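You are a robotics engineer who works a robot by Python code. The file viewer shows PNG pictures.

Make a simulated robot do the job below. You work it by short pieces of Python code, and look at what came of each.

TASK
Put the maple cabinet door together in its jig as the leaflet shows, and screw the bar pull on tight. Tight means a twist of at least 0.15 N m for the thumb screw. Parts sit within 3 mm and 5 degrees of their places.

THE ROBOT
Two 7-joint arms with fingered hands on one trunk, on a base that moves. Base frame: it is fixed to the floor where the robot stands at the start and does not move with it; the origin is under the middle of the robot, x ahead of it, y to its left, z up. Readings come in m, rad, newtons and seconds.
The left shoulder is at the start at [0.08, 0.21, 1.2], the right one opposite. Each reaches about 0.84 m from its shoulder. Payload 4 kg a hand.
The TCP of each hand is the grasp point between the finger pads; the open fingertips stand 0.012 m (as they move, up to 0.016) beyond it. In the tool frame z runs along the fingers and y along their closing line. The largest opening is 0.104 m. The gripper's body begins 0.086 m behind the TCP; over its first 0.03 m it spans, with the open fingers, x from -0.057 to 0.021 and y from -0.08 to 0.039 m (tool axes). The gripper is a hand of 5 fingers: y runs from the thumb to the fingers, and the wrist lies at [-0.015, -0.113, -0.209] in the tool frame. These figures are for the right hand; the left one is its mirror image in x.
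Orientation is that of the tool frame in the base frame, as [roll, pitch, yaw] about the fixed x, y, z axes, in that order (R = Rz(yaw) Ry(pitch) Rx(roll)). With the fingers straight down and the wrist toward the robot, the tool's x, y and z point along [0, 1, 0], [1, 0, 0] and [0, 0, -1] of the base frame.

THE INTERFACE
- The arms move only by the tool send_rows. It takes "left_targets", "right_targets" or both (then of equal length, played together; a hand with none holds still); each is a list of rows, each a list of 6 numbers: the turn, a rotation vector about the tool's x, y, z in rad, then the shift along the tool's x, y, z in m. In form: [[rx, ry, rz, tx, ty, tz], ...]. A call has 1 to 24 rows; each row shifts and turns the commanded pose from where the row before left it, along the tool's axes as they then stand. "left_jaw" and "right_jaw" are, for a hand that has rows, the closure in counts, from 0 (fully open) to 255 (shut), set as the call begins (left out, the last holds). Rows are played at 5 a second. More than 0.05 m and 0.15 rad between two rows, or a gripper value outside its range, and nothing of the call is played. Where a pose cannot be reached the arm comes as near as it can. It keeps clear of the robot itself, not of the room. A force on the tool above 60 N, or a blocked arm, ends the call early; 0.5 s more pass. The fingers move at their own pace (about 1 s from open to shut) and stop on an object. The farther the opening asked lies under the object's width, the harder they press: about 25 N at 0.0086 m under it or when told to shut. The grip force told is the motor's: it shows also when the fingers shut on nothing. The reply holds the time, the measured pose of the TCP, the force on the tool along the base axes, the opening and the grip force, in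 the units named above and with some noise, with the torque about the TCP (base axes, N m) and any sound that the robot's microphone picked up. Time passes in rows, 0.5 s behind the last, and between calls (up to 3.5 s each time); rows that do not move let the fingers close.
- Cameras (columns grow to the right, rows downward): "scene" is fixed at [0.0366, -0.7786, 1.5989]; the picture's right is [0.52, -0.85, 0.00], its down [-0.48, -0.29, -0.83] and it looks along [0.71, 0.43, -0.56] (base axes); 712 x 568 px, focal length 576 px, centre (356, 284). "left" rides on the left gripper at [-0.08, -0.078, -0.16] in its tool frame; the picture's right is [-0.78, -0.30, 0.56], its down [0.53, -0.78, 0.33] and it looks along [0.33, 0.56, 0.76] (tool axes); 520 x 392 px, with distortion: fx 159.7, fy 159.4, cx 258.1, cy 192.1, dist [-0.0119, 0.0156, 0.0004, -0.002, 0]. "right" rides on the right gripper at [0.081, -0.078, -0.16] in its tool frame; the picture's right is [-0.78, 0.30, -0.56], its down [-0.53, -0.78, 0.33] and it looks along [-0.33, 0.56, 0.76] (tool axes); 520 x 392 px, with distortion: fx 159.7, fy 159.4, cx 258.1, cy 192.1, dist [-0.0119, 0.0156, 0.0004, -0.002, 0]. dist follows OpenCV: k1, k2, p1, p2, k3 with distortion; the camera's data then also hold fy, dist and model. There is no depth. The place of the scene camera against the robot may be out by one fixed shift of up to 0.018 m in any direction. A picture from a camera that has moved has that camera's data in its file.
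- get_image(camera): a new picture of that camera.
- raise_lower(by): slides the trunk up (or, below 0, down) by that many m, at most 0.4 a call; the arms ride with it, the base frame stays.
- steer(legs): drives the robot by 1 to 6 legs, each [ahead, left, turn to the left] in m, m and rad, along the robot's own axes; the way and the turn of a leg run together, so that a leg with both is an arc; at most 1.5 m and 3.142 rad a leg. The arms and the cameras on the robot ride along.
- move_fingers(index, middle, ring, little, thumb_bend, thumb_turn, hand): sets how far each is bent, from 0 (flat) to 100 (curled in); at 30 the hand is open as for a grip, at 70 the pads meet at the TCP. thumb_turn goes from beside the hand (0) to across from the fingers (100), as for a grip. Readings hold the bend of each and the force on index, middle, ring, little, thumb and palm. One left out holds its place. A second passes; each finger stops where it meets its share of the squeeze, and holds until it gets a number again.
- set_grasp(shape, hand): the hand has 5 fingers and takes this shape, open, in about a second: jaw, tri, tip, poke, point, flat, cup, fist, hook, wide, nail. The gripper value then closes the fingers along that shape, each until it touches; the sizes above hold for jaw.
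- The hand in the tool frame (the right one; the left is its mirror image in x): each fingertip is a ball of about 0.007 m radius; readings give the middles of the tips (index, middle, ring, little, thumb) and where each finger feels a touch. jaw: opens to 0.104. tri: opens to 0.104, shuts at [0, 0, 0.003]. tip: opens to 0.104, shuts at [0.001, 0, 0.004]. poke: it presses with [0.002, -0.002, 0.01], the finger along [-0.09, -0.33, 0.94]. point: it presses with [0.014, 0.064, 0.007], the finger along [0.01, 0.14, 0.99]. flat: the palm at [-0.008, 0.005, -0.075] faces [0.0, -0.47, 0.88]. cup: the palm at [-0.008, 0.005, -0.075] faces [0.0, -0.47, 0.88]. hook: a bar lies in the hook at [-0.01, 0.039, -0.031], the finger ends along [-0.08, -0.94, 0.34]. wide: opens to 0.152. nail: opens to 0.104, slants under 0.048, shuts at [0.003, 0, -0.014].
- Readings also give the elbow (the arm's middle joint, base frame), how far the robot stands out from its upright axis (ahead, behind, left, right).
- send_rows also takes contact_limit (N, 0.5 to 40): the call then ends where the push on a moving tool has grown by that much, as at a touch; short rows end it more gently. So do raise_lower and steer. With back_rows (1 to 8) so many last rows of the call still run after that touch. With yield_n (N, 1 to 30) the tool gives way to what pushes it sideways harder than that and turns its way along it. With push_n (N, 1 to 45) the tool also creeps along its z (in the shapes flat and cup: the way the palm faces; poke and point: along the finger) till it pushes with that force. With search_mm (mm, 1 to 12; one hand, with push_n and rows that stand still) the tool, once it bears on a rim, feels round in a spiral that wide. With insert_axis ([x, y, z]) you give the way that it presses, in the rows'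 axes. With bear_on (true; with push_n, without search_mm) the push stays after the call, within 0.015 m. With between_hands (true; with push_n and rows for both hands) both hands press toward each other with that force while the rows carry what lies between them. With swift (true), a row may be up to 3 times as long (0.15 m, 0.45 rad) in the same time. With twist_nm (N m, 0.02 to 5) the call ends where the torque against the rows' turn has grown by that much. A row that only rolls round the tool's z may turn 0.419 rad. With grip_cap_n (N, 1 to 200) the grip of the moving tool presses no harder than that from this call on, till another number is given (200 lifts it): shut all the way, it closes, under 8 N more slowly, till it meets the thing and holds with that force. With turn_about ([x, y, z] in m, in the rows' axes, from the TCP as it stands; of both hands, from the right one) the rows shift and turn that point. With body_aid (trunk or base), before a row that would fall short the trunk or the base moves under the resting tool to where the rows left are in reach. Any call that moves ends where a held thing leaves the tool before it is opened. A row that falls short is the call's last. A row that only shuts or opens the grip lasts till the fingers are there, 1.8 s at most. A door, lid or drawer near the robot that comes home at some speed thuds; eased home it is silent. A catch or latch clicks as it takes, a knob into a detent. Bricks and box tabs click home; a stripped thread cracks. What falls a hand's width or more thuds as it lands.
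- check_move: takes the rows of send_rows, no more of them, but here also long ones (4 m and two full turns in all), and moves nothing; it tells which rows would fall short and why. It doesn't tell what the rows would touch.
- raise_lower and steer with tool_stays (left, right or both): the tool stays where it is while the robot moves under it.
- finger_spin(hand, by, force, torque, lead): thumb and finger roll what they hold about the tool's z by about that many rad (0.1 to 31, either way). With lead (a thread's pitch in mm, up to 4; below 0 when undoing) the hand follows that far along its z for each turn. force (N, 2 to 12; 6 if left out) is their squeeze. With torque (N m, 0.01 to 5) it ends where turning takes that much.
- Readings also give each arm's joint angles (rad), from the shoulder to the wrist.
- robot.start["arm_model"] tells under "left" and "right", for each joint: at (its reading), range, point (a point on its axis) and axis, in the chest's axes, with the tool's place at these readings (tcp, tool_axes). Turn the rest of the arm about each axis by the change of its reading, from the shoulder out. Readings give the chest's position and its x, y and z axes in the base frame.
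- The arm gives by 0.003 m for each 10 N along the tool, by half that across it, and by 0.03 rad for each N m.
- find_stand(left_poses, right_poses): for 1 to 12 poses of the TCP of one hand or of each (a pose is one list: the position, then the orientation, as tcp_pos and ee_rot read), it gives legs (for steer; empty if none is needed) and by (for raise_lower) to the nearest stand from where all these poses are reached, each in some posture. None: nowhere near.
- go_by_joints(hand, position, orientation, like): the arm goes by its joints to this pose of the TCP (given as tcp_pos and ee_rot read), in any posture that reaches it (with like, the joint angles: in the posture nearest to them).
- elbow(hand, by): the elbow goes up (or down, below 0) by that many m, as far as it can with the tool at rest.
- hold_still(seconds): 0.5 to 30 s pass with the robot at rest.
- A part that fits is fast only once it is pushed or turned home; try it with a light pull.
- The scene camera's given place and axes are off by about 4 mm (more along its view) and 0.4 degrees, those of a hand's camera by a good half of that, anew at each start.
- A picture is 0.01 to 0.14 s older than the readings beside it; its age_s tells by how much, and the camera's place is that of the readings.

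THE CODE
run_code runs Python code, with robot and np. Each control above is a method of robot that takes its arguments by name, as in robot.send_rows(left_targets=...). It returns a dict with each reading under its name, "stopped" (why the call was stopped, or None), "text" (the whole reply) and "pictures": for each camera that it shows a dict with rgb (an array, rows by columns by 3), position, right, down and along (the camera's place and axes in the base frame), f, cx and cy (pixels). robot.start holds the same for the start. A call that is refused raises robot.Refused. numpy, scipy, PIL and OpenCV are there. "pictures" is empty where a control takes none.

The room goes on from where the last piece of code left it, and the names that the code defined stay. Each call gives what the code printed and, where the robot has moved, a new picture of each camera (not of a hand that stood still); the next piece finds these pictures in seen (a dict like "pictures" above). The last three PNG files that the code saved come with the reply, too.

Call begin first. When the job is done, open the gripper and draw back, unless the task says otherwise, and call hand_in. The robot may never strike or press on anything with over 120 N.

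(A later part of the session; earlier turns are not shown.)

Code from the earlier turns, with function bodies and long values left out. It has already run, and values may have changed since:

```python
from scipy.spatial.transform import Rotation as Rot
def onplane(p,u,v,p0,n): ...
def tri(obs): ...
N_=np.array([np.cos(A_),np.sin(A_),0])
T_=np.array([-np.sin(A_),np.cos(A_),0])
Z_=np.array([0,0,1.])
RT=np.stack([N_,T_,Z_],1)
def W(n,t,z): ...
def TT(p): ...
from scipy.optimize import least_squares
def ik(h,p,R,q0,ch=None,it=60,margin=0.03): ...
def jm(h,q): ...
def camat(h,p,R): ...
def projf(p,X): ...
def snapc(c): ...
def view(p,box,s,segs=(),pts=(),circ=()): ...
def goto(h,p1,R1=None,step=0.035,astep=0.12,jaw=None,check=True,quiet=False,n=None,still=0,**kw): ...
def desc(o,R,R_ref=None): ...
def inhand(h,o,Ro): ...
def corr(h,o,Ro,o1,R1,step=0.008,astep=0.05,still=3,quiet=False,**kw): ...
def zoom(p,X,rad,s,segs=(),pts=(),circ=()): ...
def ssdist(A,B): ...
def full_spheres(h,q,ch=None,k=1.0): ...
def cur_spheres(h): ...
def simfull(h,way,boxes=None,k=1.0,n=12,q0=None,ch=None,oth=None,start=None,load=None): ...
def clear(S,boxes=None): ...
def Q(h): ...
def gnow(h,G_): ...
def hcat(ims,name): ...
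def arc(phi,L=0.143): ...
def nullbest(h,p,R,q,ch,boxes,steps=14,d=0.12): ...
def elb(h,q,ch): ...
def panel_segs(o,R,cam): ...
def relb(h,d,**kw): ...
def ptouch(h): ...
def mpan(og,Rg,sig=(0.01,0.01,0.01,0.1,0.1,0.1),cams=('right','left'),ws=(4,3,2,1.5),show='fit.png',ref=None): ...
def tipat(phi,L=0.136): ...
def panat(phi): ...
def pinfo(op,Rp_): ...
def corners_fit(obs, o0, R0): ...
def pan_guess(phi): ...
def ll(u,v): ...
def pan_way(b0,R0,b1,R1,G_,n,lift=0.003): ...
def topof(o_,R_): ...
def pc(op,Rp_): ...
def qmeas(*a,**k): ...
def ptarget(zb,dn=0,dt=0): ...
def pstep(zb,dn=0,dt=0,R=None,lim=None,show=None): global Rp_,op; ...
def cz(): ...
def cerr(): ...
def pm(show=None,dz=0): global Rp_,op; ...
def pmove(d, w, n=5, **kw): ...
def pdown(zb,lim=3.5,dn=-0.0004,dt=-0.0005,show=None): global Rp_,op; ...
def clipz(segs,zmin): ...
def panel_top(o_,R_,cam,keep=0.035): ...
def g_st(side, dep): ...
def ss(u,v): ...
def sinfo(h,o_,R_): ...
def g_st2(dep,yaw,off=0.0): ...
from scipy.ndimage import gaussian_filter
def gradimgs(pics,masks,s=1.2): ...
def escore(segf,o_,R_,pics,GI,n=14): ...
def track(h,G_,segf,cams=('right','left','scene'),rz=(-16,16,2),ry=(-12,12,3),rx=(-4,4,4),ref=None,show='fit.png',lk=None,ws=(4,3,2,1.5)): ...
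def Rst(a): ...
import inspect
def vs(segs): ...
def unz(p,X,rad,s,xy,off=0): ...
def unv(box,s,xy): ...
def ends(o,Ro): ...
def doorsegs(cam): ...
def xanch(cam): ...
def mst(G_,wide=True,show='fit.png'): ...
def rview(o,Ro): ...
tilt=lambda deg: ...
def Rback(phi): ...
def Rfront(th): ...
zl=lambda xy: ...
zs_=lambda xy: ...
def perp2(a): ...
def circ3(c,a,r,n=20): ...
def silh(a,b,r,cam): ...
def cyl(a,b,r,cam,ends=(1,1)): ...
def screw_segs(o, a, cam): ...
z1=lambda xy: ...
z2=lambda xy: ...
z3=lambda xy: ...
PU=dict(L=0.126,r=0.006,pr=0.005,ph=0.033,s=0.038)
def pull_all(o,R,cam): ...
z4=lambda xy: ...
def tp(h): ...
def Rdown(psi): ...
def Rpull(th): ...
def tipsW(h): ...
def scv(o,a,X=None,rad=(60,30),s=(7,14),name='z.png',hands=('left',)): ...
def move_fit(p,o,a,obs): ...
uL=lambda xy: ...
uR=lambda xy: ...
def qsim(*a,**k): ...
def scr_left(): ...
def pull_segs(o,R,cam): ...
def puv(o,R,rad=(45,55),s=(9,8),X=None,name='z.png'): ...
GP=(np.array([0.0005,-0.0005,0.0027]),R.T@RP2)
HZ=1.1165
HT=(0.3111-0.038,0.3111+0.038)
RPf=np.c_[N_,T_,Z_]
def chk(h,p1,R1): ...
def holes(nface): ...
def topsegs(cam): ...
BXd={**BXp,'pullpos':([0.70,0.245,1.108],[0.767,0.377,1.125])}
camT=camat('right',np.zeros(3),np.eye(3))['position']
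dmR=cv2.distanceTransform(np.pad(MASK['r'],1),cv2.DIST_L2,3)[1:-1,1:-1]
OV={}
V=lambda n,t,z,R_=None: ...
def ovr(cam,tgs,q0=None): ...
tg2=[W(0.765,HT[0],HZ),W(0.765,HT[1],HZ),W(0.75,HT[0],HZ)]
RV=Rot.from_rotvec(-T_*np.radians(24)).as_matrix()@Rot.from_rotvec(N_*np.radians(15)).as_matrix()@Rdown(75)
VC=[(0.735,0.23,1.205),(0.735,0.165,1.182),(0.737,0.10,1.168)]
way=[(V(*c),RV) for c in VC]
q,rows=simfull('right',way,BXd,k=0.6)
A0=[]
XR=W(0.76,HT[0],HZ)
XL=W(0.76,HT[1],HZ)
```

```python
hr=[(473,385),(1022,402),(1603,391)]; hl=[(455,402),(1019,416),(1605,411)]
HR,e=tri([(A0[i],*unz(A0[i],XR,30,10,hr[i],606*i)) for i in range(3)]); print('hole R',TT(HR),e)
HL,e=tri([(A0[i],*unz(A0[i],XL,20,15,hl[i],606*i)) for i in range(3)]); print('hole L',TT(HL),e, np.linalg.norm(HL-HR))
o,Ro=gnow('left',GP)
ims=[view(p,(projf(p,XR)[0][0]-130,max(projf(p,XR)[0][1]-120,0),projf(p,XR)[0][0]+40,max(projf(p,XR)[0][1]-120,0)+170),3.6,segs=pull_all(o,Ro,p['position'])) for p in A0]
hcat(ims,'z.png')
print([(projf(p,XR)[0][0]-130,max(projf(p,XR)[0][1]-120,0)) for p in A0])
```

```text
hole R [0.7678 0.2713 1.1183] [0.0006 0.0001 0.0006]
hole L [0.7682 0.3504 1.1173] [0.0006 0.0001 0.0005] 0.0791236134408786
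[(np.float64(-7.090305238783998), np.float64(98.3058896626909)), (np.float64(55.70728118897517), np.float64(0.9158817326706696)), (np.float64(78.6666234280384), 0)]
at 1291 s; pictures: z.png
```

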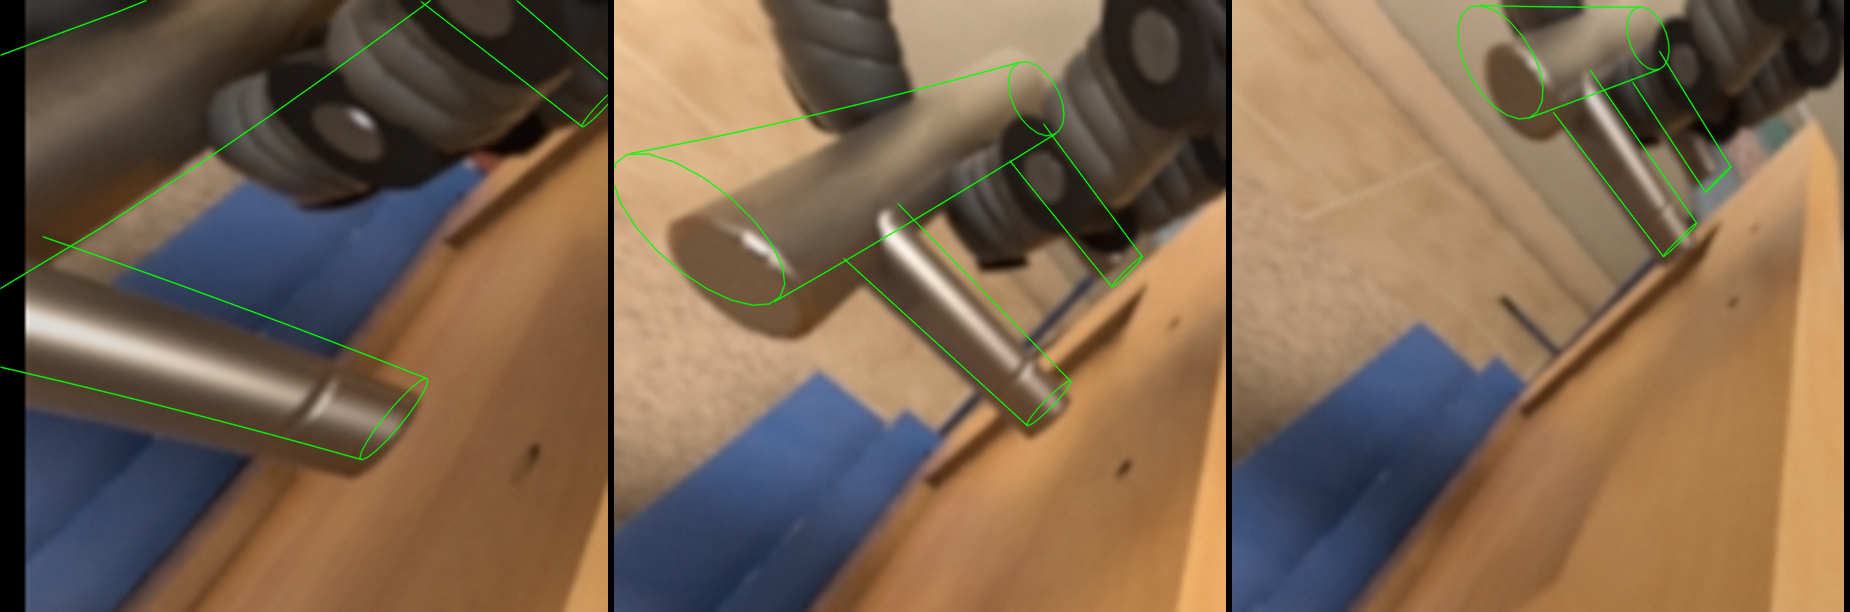

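```python
org=[(-7,98),(55,0),(78,0)]; off=[0,618,1236]
off=[0,614,1232]
u=lambda i,xy: unv(org[i],3.6,(xy[0]-off[i],xy[1]))
obs=[(A0[0],u(0,(389,431)),(0.033,-0.038,0)),(A0[1],u(1,(1049,417)),(0.033,-0.038,0)),(A0[2],u(2,(1680,252)),(0.033,-0.038,0)),
     (A0[1],u(1,(738,277)),(0,-0.063,0)),(A0[2],u(2,(1517,88)),(0,-0.063,0)),(A0[2],unz(A0[2],XL,20,15,(1408,205),1212),(0.033,0.038,0))]
o1,R1=corners_fit(obs,o,Ro); desc(o1,R1,RPf)
def pseg(o,R,cam):
    S=[]
    for a,b in ((-0.061,-0.047),(-0.029,-0.016)): S+=silh(o+R[:,1]*a,o+R[:,1]*b,PU['r'],cam)
    S+=silh(o-R[:,1]*PU['s']+R[:,0]*0.011,o-R[:,1]*PU['s']+R[:,0]*(PU['ph']-0.001),PU['pr'],cam)
    S+=silh(o+R[:,1]*PU['s']+R[:,0]*0.024,o+R[:,1]*PU['s']+R[:,0]*(PU['ph']-0.001),PU['pr'],cam)
    return S
ims=[view(p,(org[i][0],org[i][1],org[i][0]+170,org[i][1]+170),3.6,segs=pull_all(o1,R1,p['position'])) for i,p in enumerate(A0)]
hcat(ims,'z.png')
```

```text
res [ 2.1  0.6 -0.8  0.7 -0.9  0.5 -0.8 -1.   0.2  0.4 -0.7 -0.9]
at [0.7189 0.3076 1.1169] rot(deg, n t z) [-0.6   4.82  2.87]
at 1291 s; pictures: z.png
```

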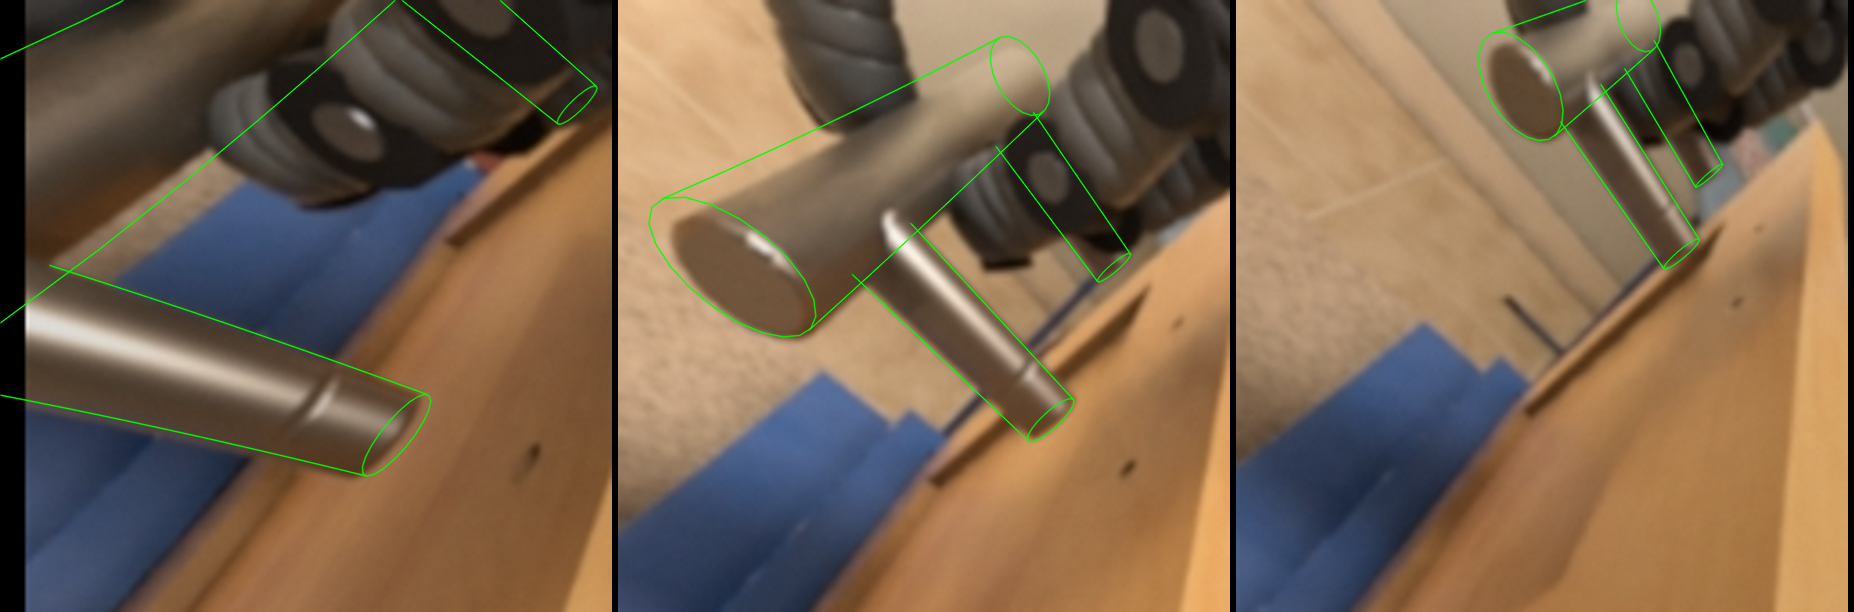

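```python
from scipy.ndimage import map_coordinates
def gimg(p,s=0.8):
    im=p['rgb'].astype(np.float32)
    return [gaussian_filter(im[...,i],s) for i in range(3)]
def edge_pts(p,G_,a,b,w,mins=4.0):
    uv=projf(p,np.array([a,b])); Ln=np.linalg.norm(uv[1]-uv[0]); n=int(np.clip(Ln/2.5,2,25)); out=[]
    for f in np.linspace(0.05,0.95,n):
        X=a+(b-a)*f; q=projf(p,np.array([X,X+(b-a)*0.01])); d=q[1]-q[0]; d/=np.linalg.norm(d); nn=np.array([-d[1],d[0]])
        s=np.arange(-w-0.5,w+0.51,0.125); P_=q[0]+s[:,None]*nn
        if P_.min()<2 or P_[:,0].max()>p['rgb'].shape[1]-3 or P_[:,1].max()>p['rgb'].shape[0]-3: continue
        v=np.array([np.mean([map_coordinates(g,[P_[:,1]+k*d[1],P_[:,0]+k*d[0]],order=1) for k in(-1,0,1)],0) for g in G_])
        g=np.linalg.norm(v[:,8:]-v[:,:-8],axis=0); i=int(np.argmax(g))
        if i==0 or i==len(g)-1 or g[i]<mins: continue
        lo,hi=max(i-5,0),min(i+6,len(g)); wgt=np.maximum(g[lo:hi]-0.85*g[i],0); sc=(s[4:-4][lo:hi]*wgt).sum()/wgt.sum()
        out.append((f,q[0]+sc*nn,nn))
    return out
def gfit(segf,x0,sig,plist,ws=(3,2,1.5),extra=None,verbose=True):
    # segf(x,i,cam)-> list of segs for picture i
    x=np.array(x0,float); x0=x.copy(); sig=np.array(sig,float); Gs=[gimg(p) for p in plist]
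    for w in ws:
        D=[]
        for i,p in enumerate(plist):
            for j,s_ in enumerate(segf(x,i,p['position'])):
                if s_ is None: continue
                for f,uv,nn in edge_pts(p,Gs[i],s_[0],s_[1],w): D.append((i,j,f,uv,nn))
        idx=[[k for k,d in enumerate(D) if d[0]==i] for i in range(len(plist))]
        def res(x):
            r=np.zeros(len(D))
            for i,p in enumerate(plist):
                if not idx[i]: continue
                S=segf(x,i,p['position']); X=np.array([S[D[k][1]][0]*(1-D[k][2])+S[D[k][1]][1]*D[k][2] for k in idx[i]])
                r[idx[i]]=((projf(p,X)-np.array([D[k][3] for k in idx[i]]))*np.array([D[k][4] for k in idx[i]])).sum(1)
            return np.r_[r/0.3,(x-x0)/sig,extra(x) if extra else []]
        s=least_squares(res,x,loss='soft_l1',x_scale=sig); x=s.x
    r=s.fun[:len(D)]*0.3; sd=np.sqrt(np.diag(np.linalg.inv(s.jac.T@s.jac)))
    if verbose: print('  n',[len(i) for i in idx],'med',[round(float(np.median(abs(r[i]))),2) if i else None for i in idx])
    return x,sd
def xpose(x,o0,R0): return o0+RT@x[:3],Rot.from_rotvec(RT@x[3:6]).as_matrix()@R0
def pseg2(o,R,cam,r,prr,left):
    S=[]
    for a,b in ((-0.060,-0.047),(-0.029,-0.016)): S+=silh(o+R[:,1]*a,o+R[:,1]*b,r,cam)
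    S+=silh(o-R[:,1]*PU['s']+R[:,0]*0.012,o-R[:,1]*PU['s']+R[:,0]*(PU['ph']-0.0015),prr,cam)
    if left: S+=silh(o+R[:,1]*PU['s']+R[:,0]*0.024,o+R[:,1]*PU['s']+R[:,0]*(PU['ph']-0.0015),prr,cam)
    return S
x,sd=gfit(lambda x,i,c: pseg2(*xpose(x,o1,R1),c,x[6],x[7],i==2),[0,0,0,0,0,0,0.0053,0.0053],[.003]*3+[.1]*3+[.001]*2,A0,ws=(4,3,2,1.5))
print(np.round(x*1000,2),np.round(sd*1000,2)); o2,R2=xpose(x,o1,R1); desc(o2,R2,RPf)
PU.update(r=x[6],pr=x[7])
hcat([view(p,(org[i][0],org[i][1],org[i][0]+170,org[i][1]+170),3.6,segs=pull_all(o2,R2,p['position'])) for i,p in enumerate(A0)],'z.png')
```

```text
n [62, 39, 25] med [0.31, 0.42, 0.13]
[ 0.54 -0.79  0.67 -9.11 -0.1  -1.37  4.67  5.68] [0.08 0.07 0.21 3.14 7.25 2.13 0.03 0.02]
at [0.7195 0.3068 1.1175] rot(deg, n t z) [-1.12  4.83  2.77]
at 1291 s; pictures: z.png
```

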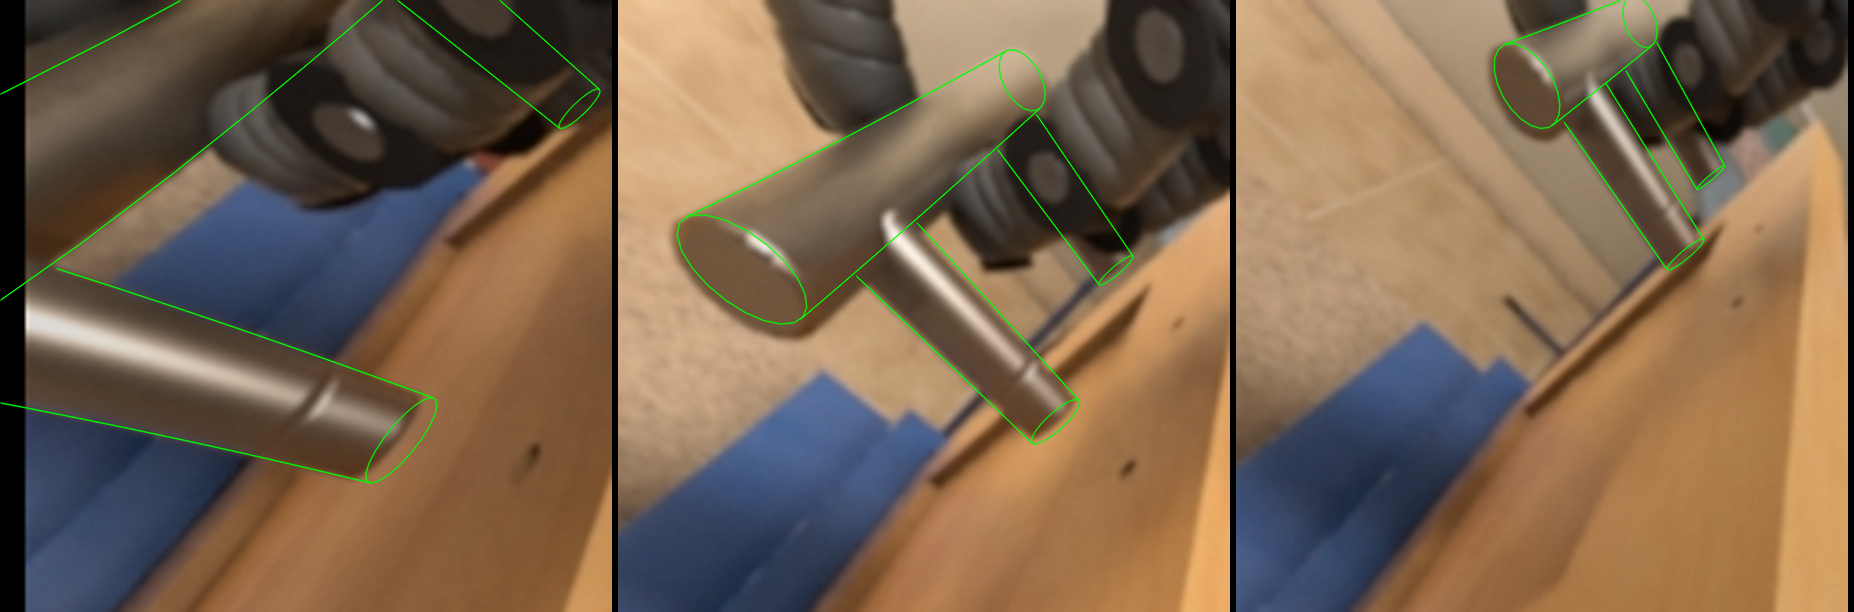

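```python
PU.update(r=0.0055,pr=0.0055,ph=0.032)
def fit_pull(P_,o_,R_,ws=(3,2,1.5),lefts=(2,)):
    x,sd=gfit(lambda x,i,c: pseg2(*xpose(x,o_,R_),c,PU['r'],PU['pr'],i in lefts),np.zeros(6),[.003]*3+[.1]*3,P_,ws=ws)
    o,R=xpose(x,o_,R_); desc(o,R,RPf); return o,R
def pends(o,R): return [o+R[:,0]*PU['ph']+R[:,1]*s*PU['s'] for s in(-1,1)]
o2,R2=fit_pull(A0,o1,R1,ws=(2.5,2,1.5))
print([TT(e) for e in pends(o2,R2)])
# holes with the plane n and a common height
def ray_on_n(p,uv,n_): 
    return onplane(p,uv[0],uv[1],W(n_,0,0),N_)
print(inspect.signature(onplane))
for i in range(3):
    print(i,TT(ray_on_n(A0[i],unz(A0[i],XR,30,10,hr[i],606*i),0.7678)),TT(ray_on_n(A0[i],unz(A0[i],XL,20,15,hl[i],606*i),0.7678)))
```

```text
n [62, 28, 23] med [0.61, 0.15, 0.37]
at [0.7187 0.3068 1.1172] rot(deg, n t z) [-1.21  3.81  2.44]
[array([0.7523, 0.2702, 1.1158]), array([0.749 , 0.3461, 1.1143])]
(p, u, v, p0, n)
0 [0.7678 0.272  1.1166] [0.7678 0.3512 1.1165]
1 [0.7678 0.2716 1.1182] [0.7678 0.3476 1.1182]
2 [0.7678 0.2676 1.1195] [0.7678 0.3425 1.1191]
at 1291 s; pictures: none, as the robot has not moved
```

```python
DM=dict(nf=0.7667,nb=0.7867,zt=1.1418,zb=1.0895,t0=0.1311,t1=0.4911,hz=1.1165,tc=0.3111,s=0.038)
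OD=W(0.7767,0.3111,1.1165)
def movecam(p,x,piv=None):
    piv=OD if piv is None else piv
    Rr=Rot.from_rotvec(RT@np.array(x[3:6])).as_matrix(); q=dict(p)
    q['position']=piv+Rr.T@(p['position']-piv-RT@np.array(x[:3]))
    for k in('right','down','along'): q[k]=Rr.T@p[k]
    return q
def blob(p,X,rad=7,frac=0.3):
    uv=projf(p,X)[0]; im=gaussian_filter(p['rgb'].astype(np.float32)[...,:2].mean(2),0.5)
    for it in range(2):
        x0,y0=int(round(uv[0])),int(round(uv[1])); yy,xx=np.mgrid[y0-rad:y0+rad+1,x0-rad:x0+rad+1]; v=im[yy,xx]
        A=np.c_[np.ones(v.size),xx.ravel()-x0,yy.ravel()-y0]; w=np.ones(v.size,bool)
        for _ in range(4):
            c=np.linalg.lstsq(A[w],v.ravel()[w],rcond=None)[0]; d=A@c-v.ravel(); w=d<np.percentile(d,70)
        d=d.reshape(v.shape)*(np.hypot(xx-uv[0],yy-uv[1])<=rad); m_=np.clip((d/d.max()-frac*0.5)/(frac*0.7),0,1)
        from scipy.ndimage import label
        lb,_=label(m_>0); m_=m_*(lb==lb.ravel()[np.argmax(d)])
        uv=np.array([(m_*xx).sum(),(m_*yy).sum()])/m_.sum()
    return uv,d.max()
for i,p in enumerate(A0):
    print(i,blob(p,HR,rad=(9,6,4)[i]),np.round(unz(p,XR,30,10,hr[i],606*i),2),blob(p,HL,rad=(5,4,3)[i]),np.round(unz(p,XL,20,15,hl[i],606*i),2))
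def dsegs(cam,D=DM):
    c=TT(cam); nf,nb,zt,zb,t0,t1=[D[k] for k in('nf','nb','zt','zb','t0','t1')]; S=[]
    for a,b in ((t0+.004,0.19),(0.19,0.25),(0.25,0.32),(0.32,t1-.005)):
        S+=[(W(nf,a,zt),W(nf,b,zt)),(W(nb,a,zt),W(nb,b,zt))]
    S+=[(W(nf,t0,zt-.003),W(nf,t0,zt-.06)),(W(nf+.002,t0,zt),W(nb-.002,t0,zt))]
    S+=[(W(nf,t1,zt-.003),W(nf,t1,zt-.05)),(W(nf,t1-0.0506,zb-.005),W(nf,t1-0.0506,zb-.1))]
    return S
hcat([view(p,(0,0,330,392),1.8,segs=dsegs(p['position'])+holes(0.7667)) for p in A0],'z.png')
```

```text
0 (array([139.5198, 225.5108]), np.float64(46.50391275356283)) [138.85 226.05] (array([177.7903, 139.5176]), np.float64(43.315393508648725)) [177.87 139.33]
1 (array([196.1445, 129.8308]), np.float64(53.3617282707726)) [196.15 129.75] (array([210.0027,  89.4309]), np.float64(29.562900948257152)) [210.07  89.27]
2 (array([216.6613,  83.504 ]), np.float64(26.38329905714903)) [216.65  83.65] (array([222.8023,  62.9239]), np.float64(17.503186027539925)) [222.73  62.93]
at 1291 s; pictures: z.png
```

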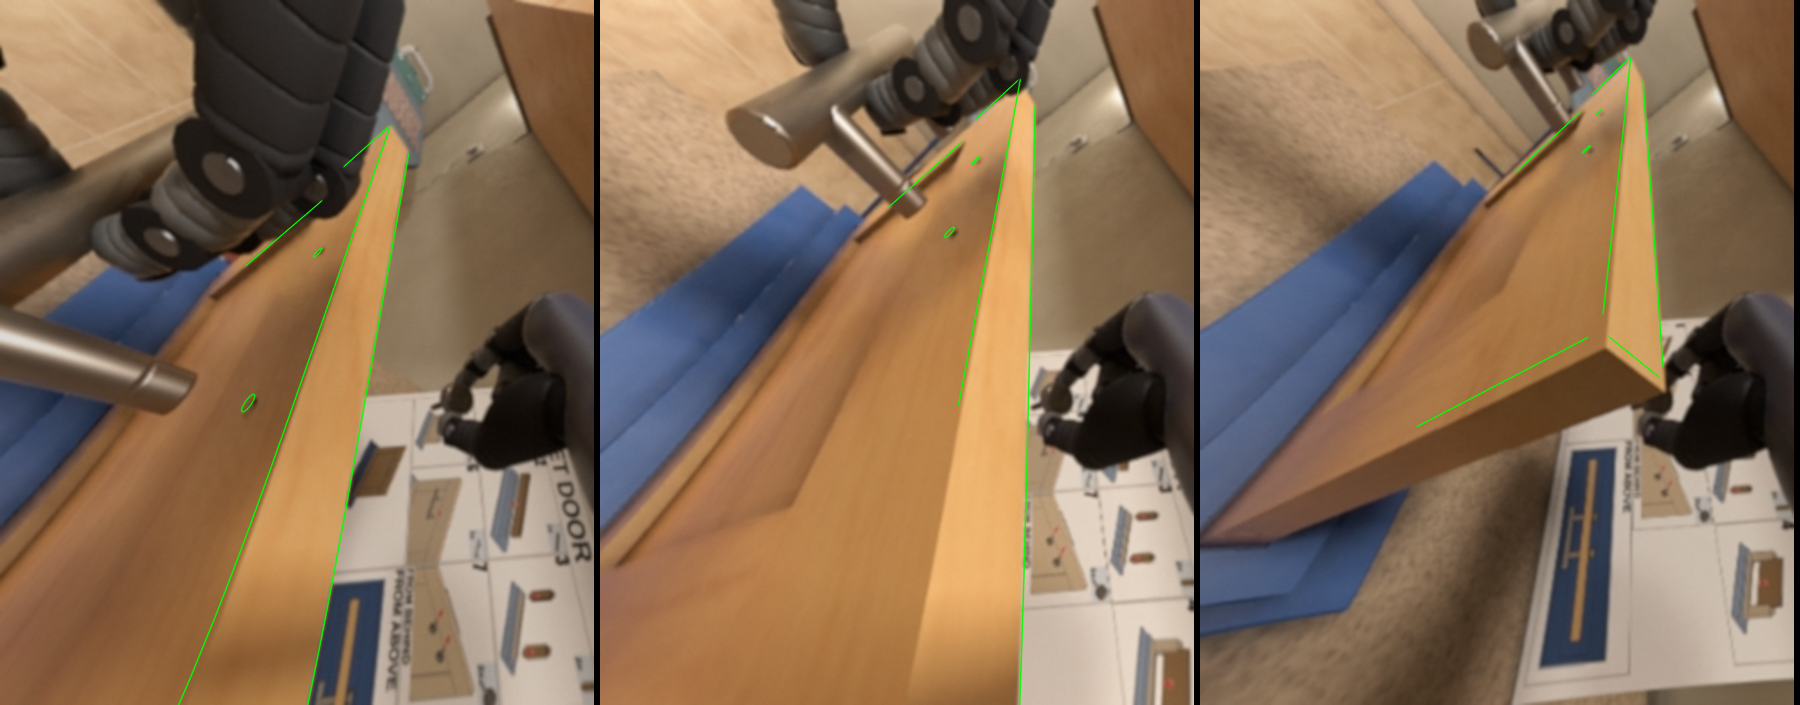

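```python
def tf(S,x):
    Rr=Rot.from_rotvec(RT@np.array(x[3:6])).as_matrix(); d=RT@np.array(x[:3])
    return [None if s is None else (OD+Rr@(s[0]-OD)+d,OD+Rr@(s[1]-OD)+d) for s in S]
def dsegs(cam,D=DM):
    c=TT(cam); nf,nb,zt,zb,t0,t1=[D[k] for k in('nf','nb','zt','zb','t0','t1')]; S=[]
    for a,b in ((t0+.004,0.16),(0.16,0.19),(0.19,0.215),(0.215,0.25),(0.25,0.30),(0.30,0.40)):
        ok=a>c[1]-0.025
        S+=[(W(nf,a,zt),W(nf,b,zt)) if ok else None,(W(nb,a,zt),W(nb,b,zt)) if ok else None]
    if c[1]<0.125: S+=[(W(nf,t0,zt-.002),W(nf,t0,zt-.025)),(W(nf,t0,zt-.025),W(nf,t0,zt-.05)),(W(nf+.002,t0,zt),W(nb-.002,t0,zt))]
    return S
hb=[[blob(p,HR,rad=(9,6,4)[i])[0],blob(p,HL,rad=(5,4,3)[i])[0]] for i,p in enumerate(A0)]
def Dof(x): 
    D=dict(DM); D.update(nb=DM['nb']+x[18],hz=DM['hz']+x[19],s=DM['s']+x[20],t0=DM['t0']+x[21]); return D
def hpts(D): return [(W(D['nf'],D['tc']+k*D['s'],D['hz']),)*2 for k in(-1,1)]
def ex(x):
    return np.concatenate([(projf(p,np.array([s[0] for s in tf(hpts(Dof(x)),x[6*i:6*i+6])]))-np.array(hb[i])).ravel()/0.12 for i,p in enumerate(A0)])
x0=np.zeros(22); x0[13]=-0.002; x0[12]=0.0008
x,sd=gfit(lambda x,i,c: tf(dsegs(c,Dof(x)),x[6*i:6*i+6]),x0,([.0012]*3+[.005]*3)*3+[.0007,.001,.001,.002],A0,ws=(6,4,2,1.5),extra=ex)
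print(np.round(x[:18].reshape(3,6)*1000,1),np.round(x[18:]*1000,2),np.round(sd[18:]*1000,2),np.round(ex(x)*0.12,2))
DM=Dof(x); A0c=[movecam(p,x[6*i:6*i+6]) for i,p in enumerate(A0)]
o3,R3=fit_pull(A0c,o2-W(0.001,0,0.0005),R2,ws=(3,2,1.5))
print([((TT(e)-TT(h[0]))*1000).round(1) for e,h in zip(pends(o3,R3),hpts(DM))])
hcat([view(p,(org[i][0],org[i][1],org[i][0]+170,org[i][1]+170),3.6,segs=pull_all(o3,R3,p['position'])+dsegs(p['position'],DM)[:0]+[s for h in hpts(DM) for s in circ3(h[0],N_,0.0027,12)]) for i,p in enumerate(A0c)],'z.png')
```

```text
n [140, 179, 161] med [0.07, 0.1, 0.07]
[[ 0.3 -1.7  0.4 -0.7  1.2  3.1]
 [ 1.3 -1.  -0.7 -0.4  0.4  0.4]
 [ 1.6 -1.4 -0.3 -1.4  1.7 -0.6]] [-0.83  2.08  0.16 -1.43] [0.14 0.17 0.23 0.95] [ 0.02 -0.02 -0.11  0.03  0.05  0.05  0.02 -0.09 -0.13  0.06  0.04 -0.13]
  n [12, 18, 26] med [0.09, 0.06, 0.19]
at [0.7183 0.307  1.1167] rot(deg, n t z) [0.03 3.58 2.62]
[array([-14.8,  -2.5,  -4. ]), array([-18.2,  -2.9,  -3.8])]
at 1291 s; pictures: z.png
```

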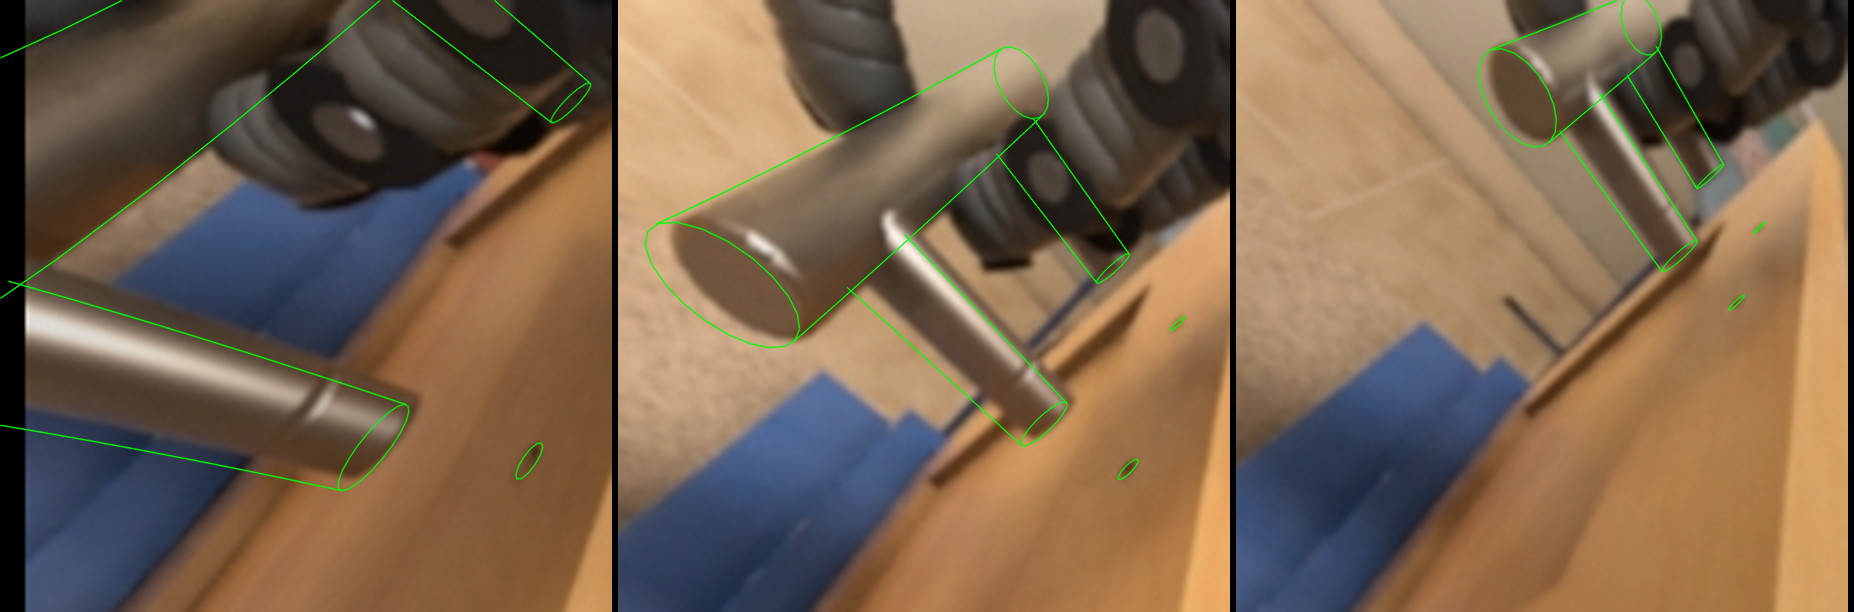

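```python
PU['s']=DM['s']
obs=[(A0c[0],u(0,(387,434)),(0.032,-PU['s'],0)),(A0c[1],u(1,(1049,417)),(0.032,-PU['s'],0)),(A0c[2],u(2,(1680,252)),(0.032,-PU['s'],0)),
     (A0c[1],u(1,(738,277)),(0,-0.063,0)),(A0c[2],u(2,(1517,88)),(0,-0.063,0)),(A0c[2],unz(A0[2],XL,20,15,(1408,205),1212),(0.032,PU['s'],0))]
o3,R3=corners_fit(obs,o2,R2); desc(o3,R3,RPf)
o3,R3=fit_pull(A0c,o3,R3,ws=(4,3,2,1.5))
def poff(o,R): print('post ends - holes (n,t,z) mm',[((TT(e)-TT(h[0]))*1000).round(1) for e,h in zip(pends(o,R),hpts(DM))])
poff(o3,R3)
def pshow(P_,o,R,name='z.png'):
    ims=[]
    for p in P_:
        uv=projf(p,W(0.76,HT[0],HZ))[0]; x0=int(max(uv[0]-125,0)); y0=int(max(uv[1]-115,0))
        ims.append(view(p,(x0,y0,x0+170,y0+170),3.6,segs=pull_all(o,R,p['position'])+[s for h in hpts(DM) for s in circ3(h[0],N_,0.0027,12)]))
    hcat(ims,name)
pshow(A0c,o3,R3)
```

```text
res [-0.1 -0.  -0.4 -0.2  0.2 -0.4 -0.5 -0.4  1.1  0.9  0.2  0.2]
at [0.7188 0.3086 1.1165] rot(deg, n t z) [-1.32  2.1   1.95]
  n [60, 37, 29] med [0.59, 0.4, 0.41]
at [0.7182 0.3081 1.1173] rot(deg, n t z) [-1.2   3.92  3.33]
post ends - holes (n,t,z) mm [array([-14.4,  -1.1,  -2.7]), array([-18.8,  -1.2,  -4.2])]
at 1291 s; pictures: z.png
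```

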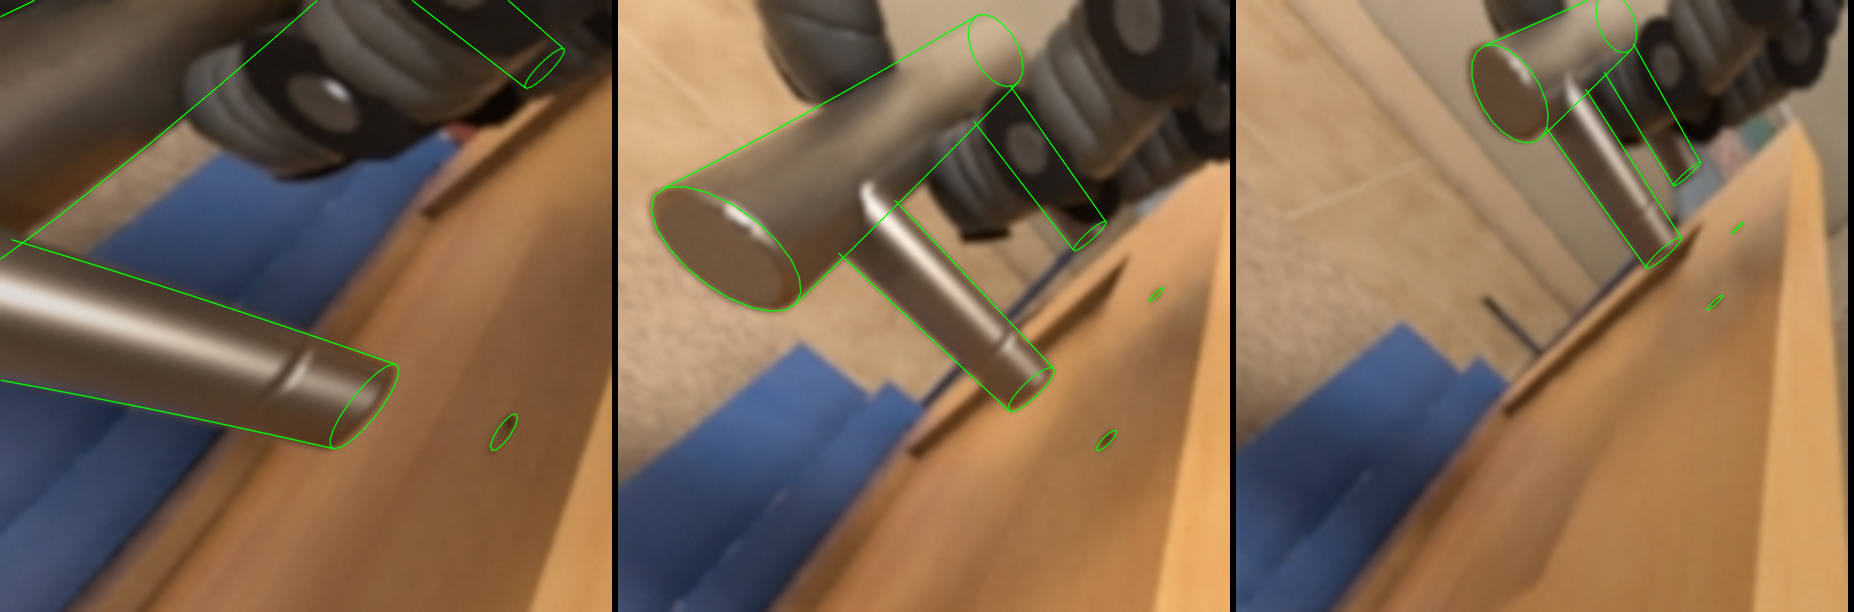

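```python
def anchor(p,usehole=(1,1),x0=None,rad=(6,4),sig=(.0012,.005),ws=(5,3,2,1.5)):
    x0=np.array([0.001,-0.0013,-0.0002,0,0,0]) if x0 is None else x0
    S=lambda x,i,c: tf(dsegs(c,DM),x)
    x,_=gfit(S,x0,[sig[0]]*3+[sig[1]]*3,[p],ws=ws,verbose=False)
    H=[h for h,k in zip(hpts(DM),usehole) if k]; rr=[r for r,k in zip(rad,usehole) if k]
    if H:
        hb_=np.array([blob(p,tf([h],x)[0][0],rad=r)[0] for h,r in zip(H,rr)])
        e=lambda y:(projf(p,np.array([s[0] for s in tf(H,y)]))-hb_).ravel()/0.12
        print('   hole pred err',np.round(e(x)*0.12,2),end='')
        x,_=gfit(S,x,[sig[0]]*3+[sig[1]]*3,[p],ws=(2,1.5),extra=e,verbose=False); print(' after',np.round(e(x)*0.12,2),end='')
    print('   x',np.round(x*1000,1)); return movecam(p,x),x
def survey(order=(2,1,0)):
    P_=[None]*3
    for i in order:
        goto('right',V(*VC[i]),RV,step=0.012,astep=0.06,quiet=True,still=2); P_[i]=snapc('right')
    return P_
GP=inhand('left',o3,R3)
OPf=W(DM['nf']-0.032,DM['tc'],DM['hz'])
corr('left',o3,R3,OPf-N_*0.0045,RPf,step=0.003,astep=0.015,still=4)
A1=survey()
hcat([zoom(p,XR,30,10) for p in A1],'z2.png')
```

```text
left T [0.7301 0.3133 1.1196] z [ 0.405 -0.03  -0.914] y [ 0.911 -0.064  0.406] F [ 0.   0.  -1.3] M [-0.02 -0.01  0.03] op 0.0068 gf 14.1 | stop: None
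  > left_mean force (n t z) [-0.26  0.14 -1.24]
at 1298 s; pictures: scene, right, left, z2.png
```

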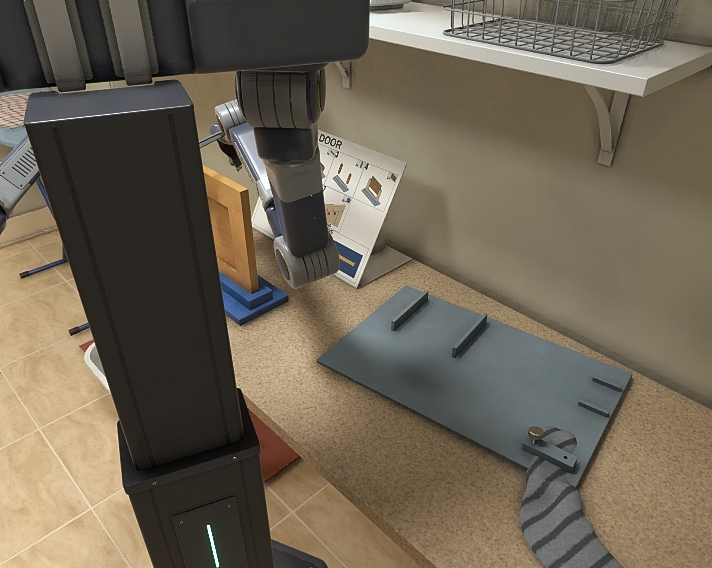

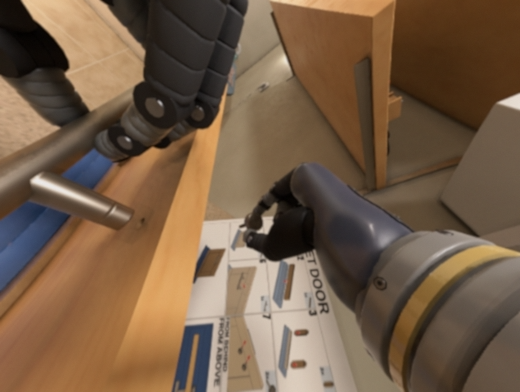

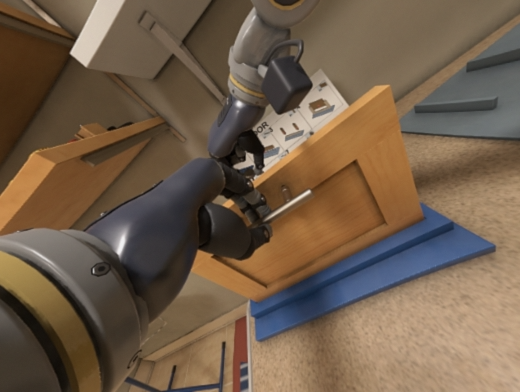

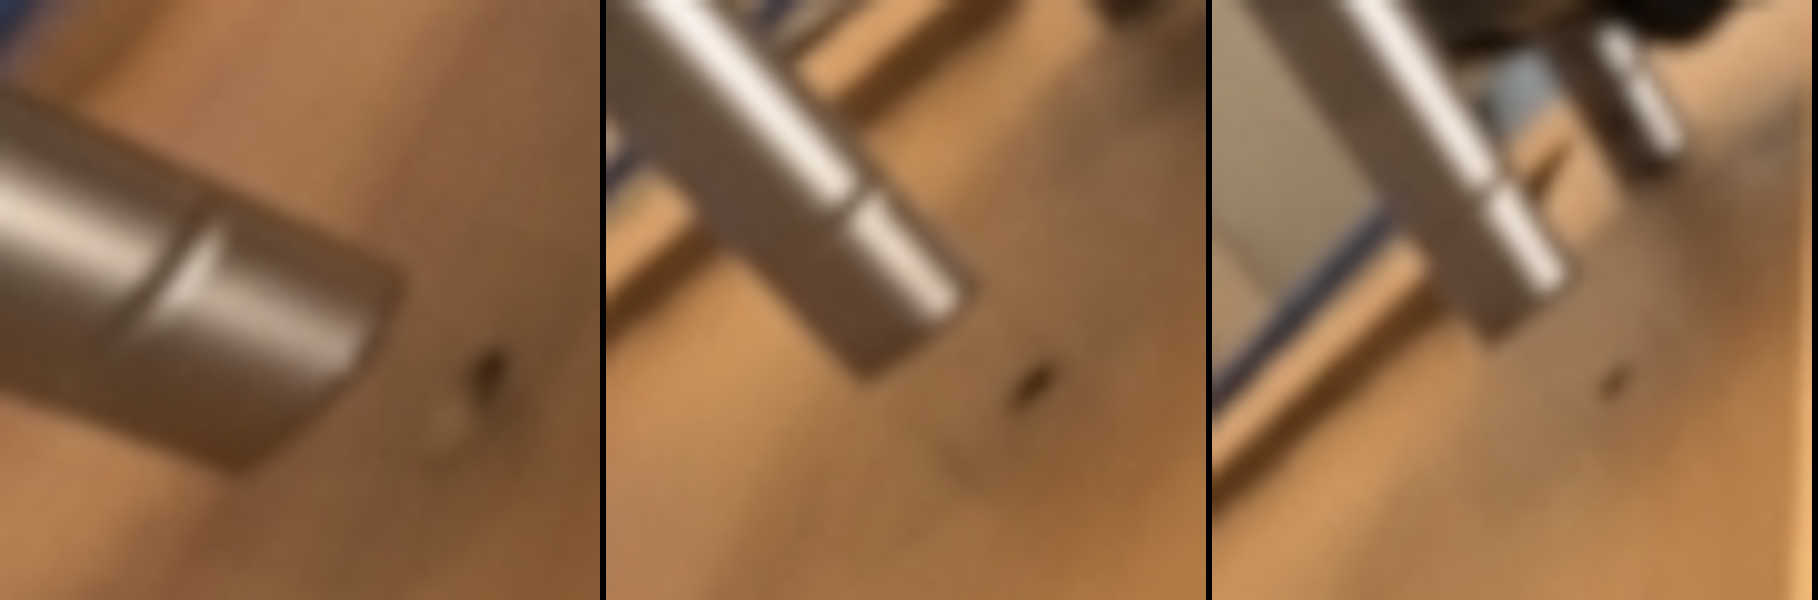

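```python
def anchor(p,hobs=(),x0=None,sig=(.0012,.005),ws=(5,3,2,1.5),tmax=0.30):
    x0=np.array([0.001,-0.0013,-0.0002,0,0,0]) if x0 is None else x0
    def S(x,i,c): return tf([s if (s is not None and TT(s[1])[1]<=tmax+1e-6) or (s is not None and TT(s[0])[0]>0.78) else None for s in dsegs(c,DM)],x)
    H=[hpts(DM)[k] for k,_ in hobs]; hb_=np.array([uv for _,uv in hobs])
    e=(lambda y:(projf(p,np.array([s[0] for s in tf(H,y)]))-hb_).ravel()/0.15) if H else None
    x,_=gfit(S,x0,[sig[0]]*3+[sig[1]]*3,[p],ws=ws,extra=e,verbose=False)
    print('   x',np.round(x*1000,1),np.round(e(x)*0.15,2) if H else ''); return movecam(p,x),x
hr1=[(468,397),(1034,385),(1613,383)]
A1c=[anchor(p,[(0,unz(p,XR,30,10,hr1[i],606*i))])[0] for i,p in enumerate(A1)]
og,Rg=gnow('left',GP)
pk=[(322,372),(920,331),(1533,309)]
obs=[(A1c[i],unz(A1[i],XR,30,10,pk[i],606*i),(0.032,-PU['s'],0)) for i in range(3)]+[(A1c[2],unz(A1[2],XR,30,10,(1660,174),1212),(0.032,PU['s'],0))]
print('right end',TT(tri([(p,*uv) for p,uv,_ in obs[:3]])[0]))
pshow(A1c,og,Rg)
```

```text
x [ 0.6 -1.7 -1.1  0.5  6.5  3.8] [0.05 0.02]
   x [ 1.8  0.5  0.2  3.7 -2.9  4.6] [-0.11 -0.01]
   x [ 1.4  0.9  0.7 -0.8  3.  -0.4] [ 0.01 -0.47]
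right end [0.7598 0.2724 1.1164]
at 1298 s; pictures: z.png
```

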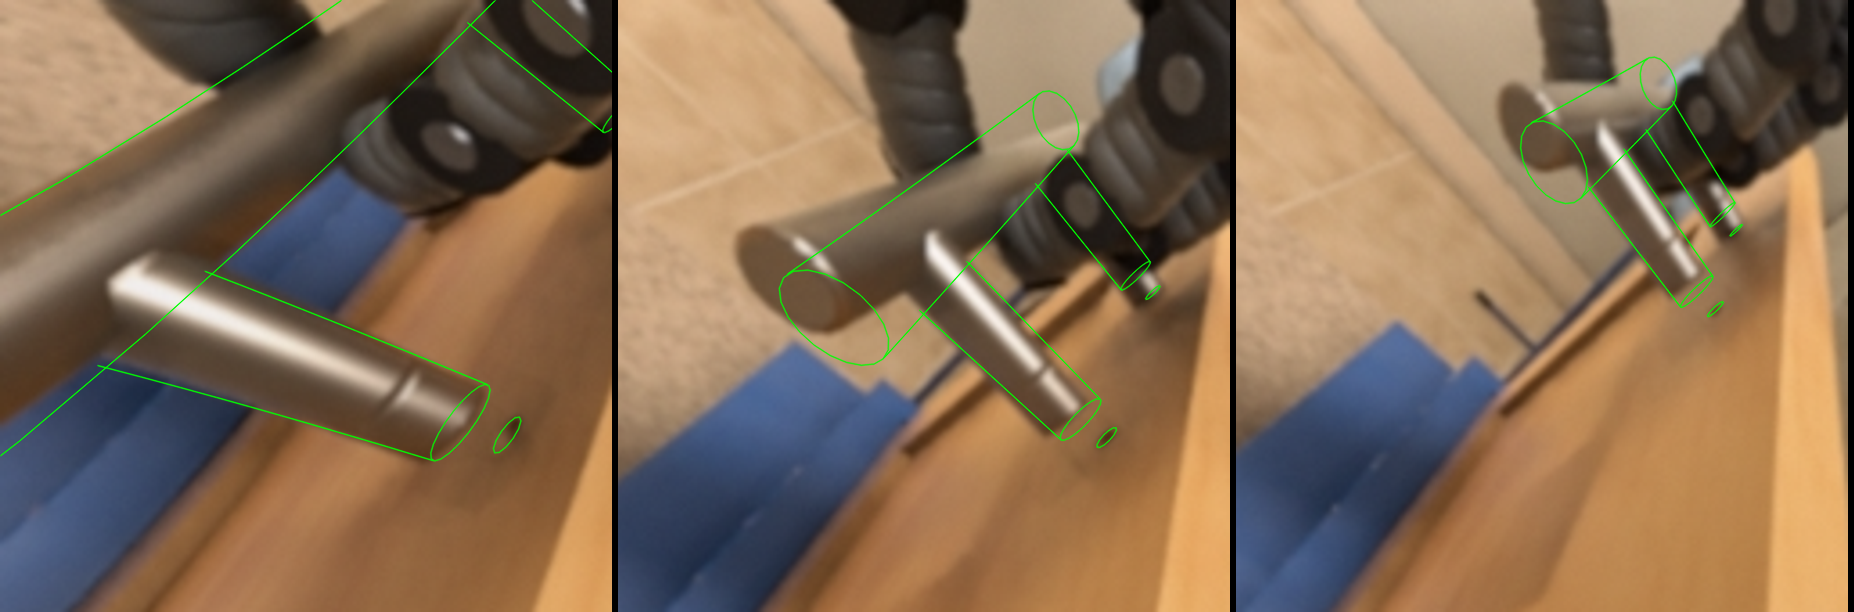

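```python
def pull_search(P_,o_,R_,lefts=(2,)):
    GI=gradimgs({i:p for i,p in enumerate(P_)},{i:np.ones(p['rgb'].shape[:2],np.uint8) for i,p in enumerate(P_)},s=1.0); res=[]
    segf=lambda o,R,c: [ (a,b) for a,b in silh(o-R[:,1]*0.06,o-R[:,1]*0.016,PU['r'],c)+silh(o-R[:,1]*PU['s']+R[:,0]*0.012,o-R[:,1]*PU['s']+R[:,0]*0.031,PU['pr'],c)]
    for yw in np.arange(-8,8.1,1):
      for pt in (-6,-3,0,3,6):
        for dz in (-0.002,-0.001,0,0.001,0.002):
            Rr=Rot.from_rotvec(RT@np.radians([0,pt,yw])).as_matrix()@R_
            res.append((escore(segf,o_+Z_*dz,Rr,{i:p for i,p in enumerate(P_)},GI,n=8),yw,pt,dz,Rr))
    res.sort(key=lambda a:-a[0]); print([(round(r[0],2),)+tuple(r[1:4]) for r in res[:3]])
    return fit_pull(P_,o_+Z_*res[0][3],res[0][4],ws=(4,3,2,1.5),lefts=lefts)
PU['pr']=0.0057
o4,R4=pull_search(A1c,og,Rg); poff(o4,R4); pshow(A1c,o4,R4)
print(tp('left'))
```

```text
[(np.float64(13.06), np.float64(-5.0), -6, -0.002), (np.float64(12.96), np.float64(1.0), 6, 0.001), (np.float64(12.95), np.float64(1.0), 6, 0.002)]
  n [48, 42, 26] med [0.46, 0.28, 0.94]
at [0.7302 0.3138 1.1159] rot(deg, n t z) [ 0.13 -0.23 -4.96]
post ends - holes (n,t,z) mm [array([-7.9,  0.1, -2.6]), array([-1.3, -0.2, -2.4])]
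[[-7.3, 10.0, 4.2], [8.9, 8.8, 3.4], [25.1, -4.8, -65.7], [37.0, -5.8, -70.5], [0.4, -11.7, 1.7]]
at 1298 s; pictures: z.png
```

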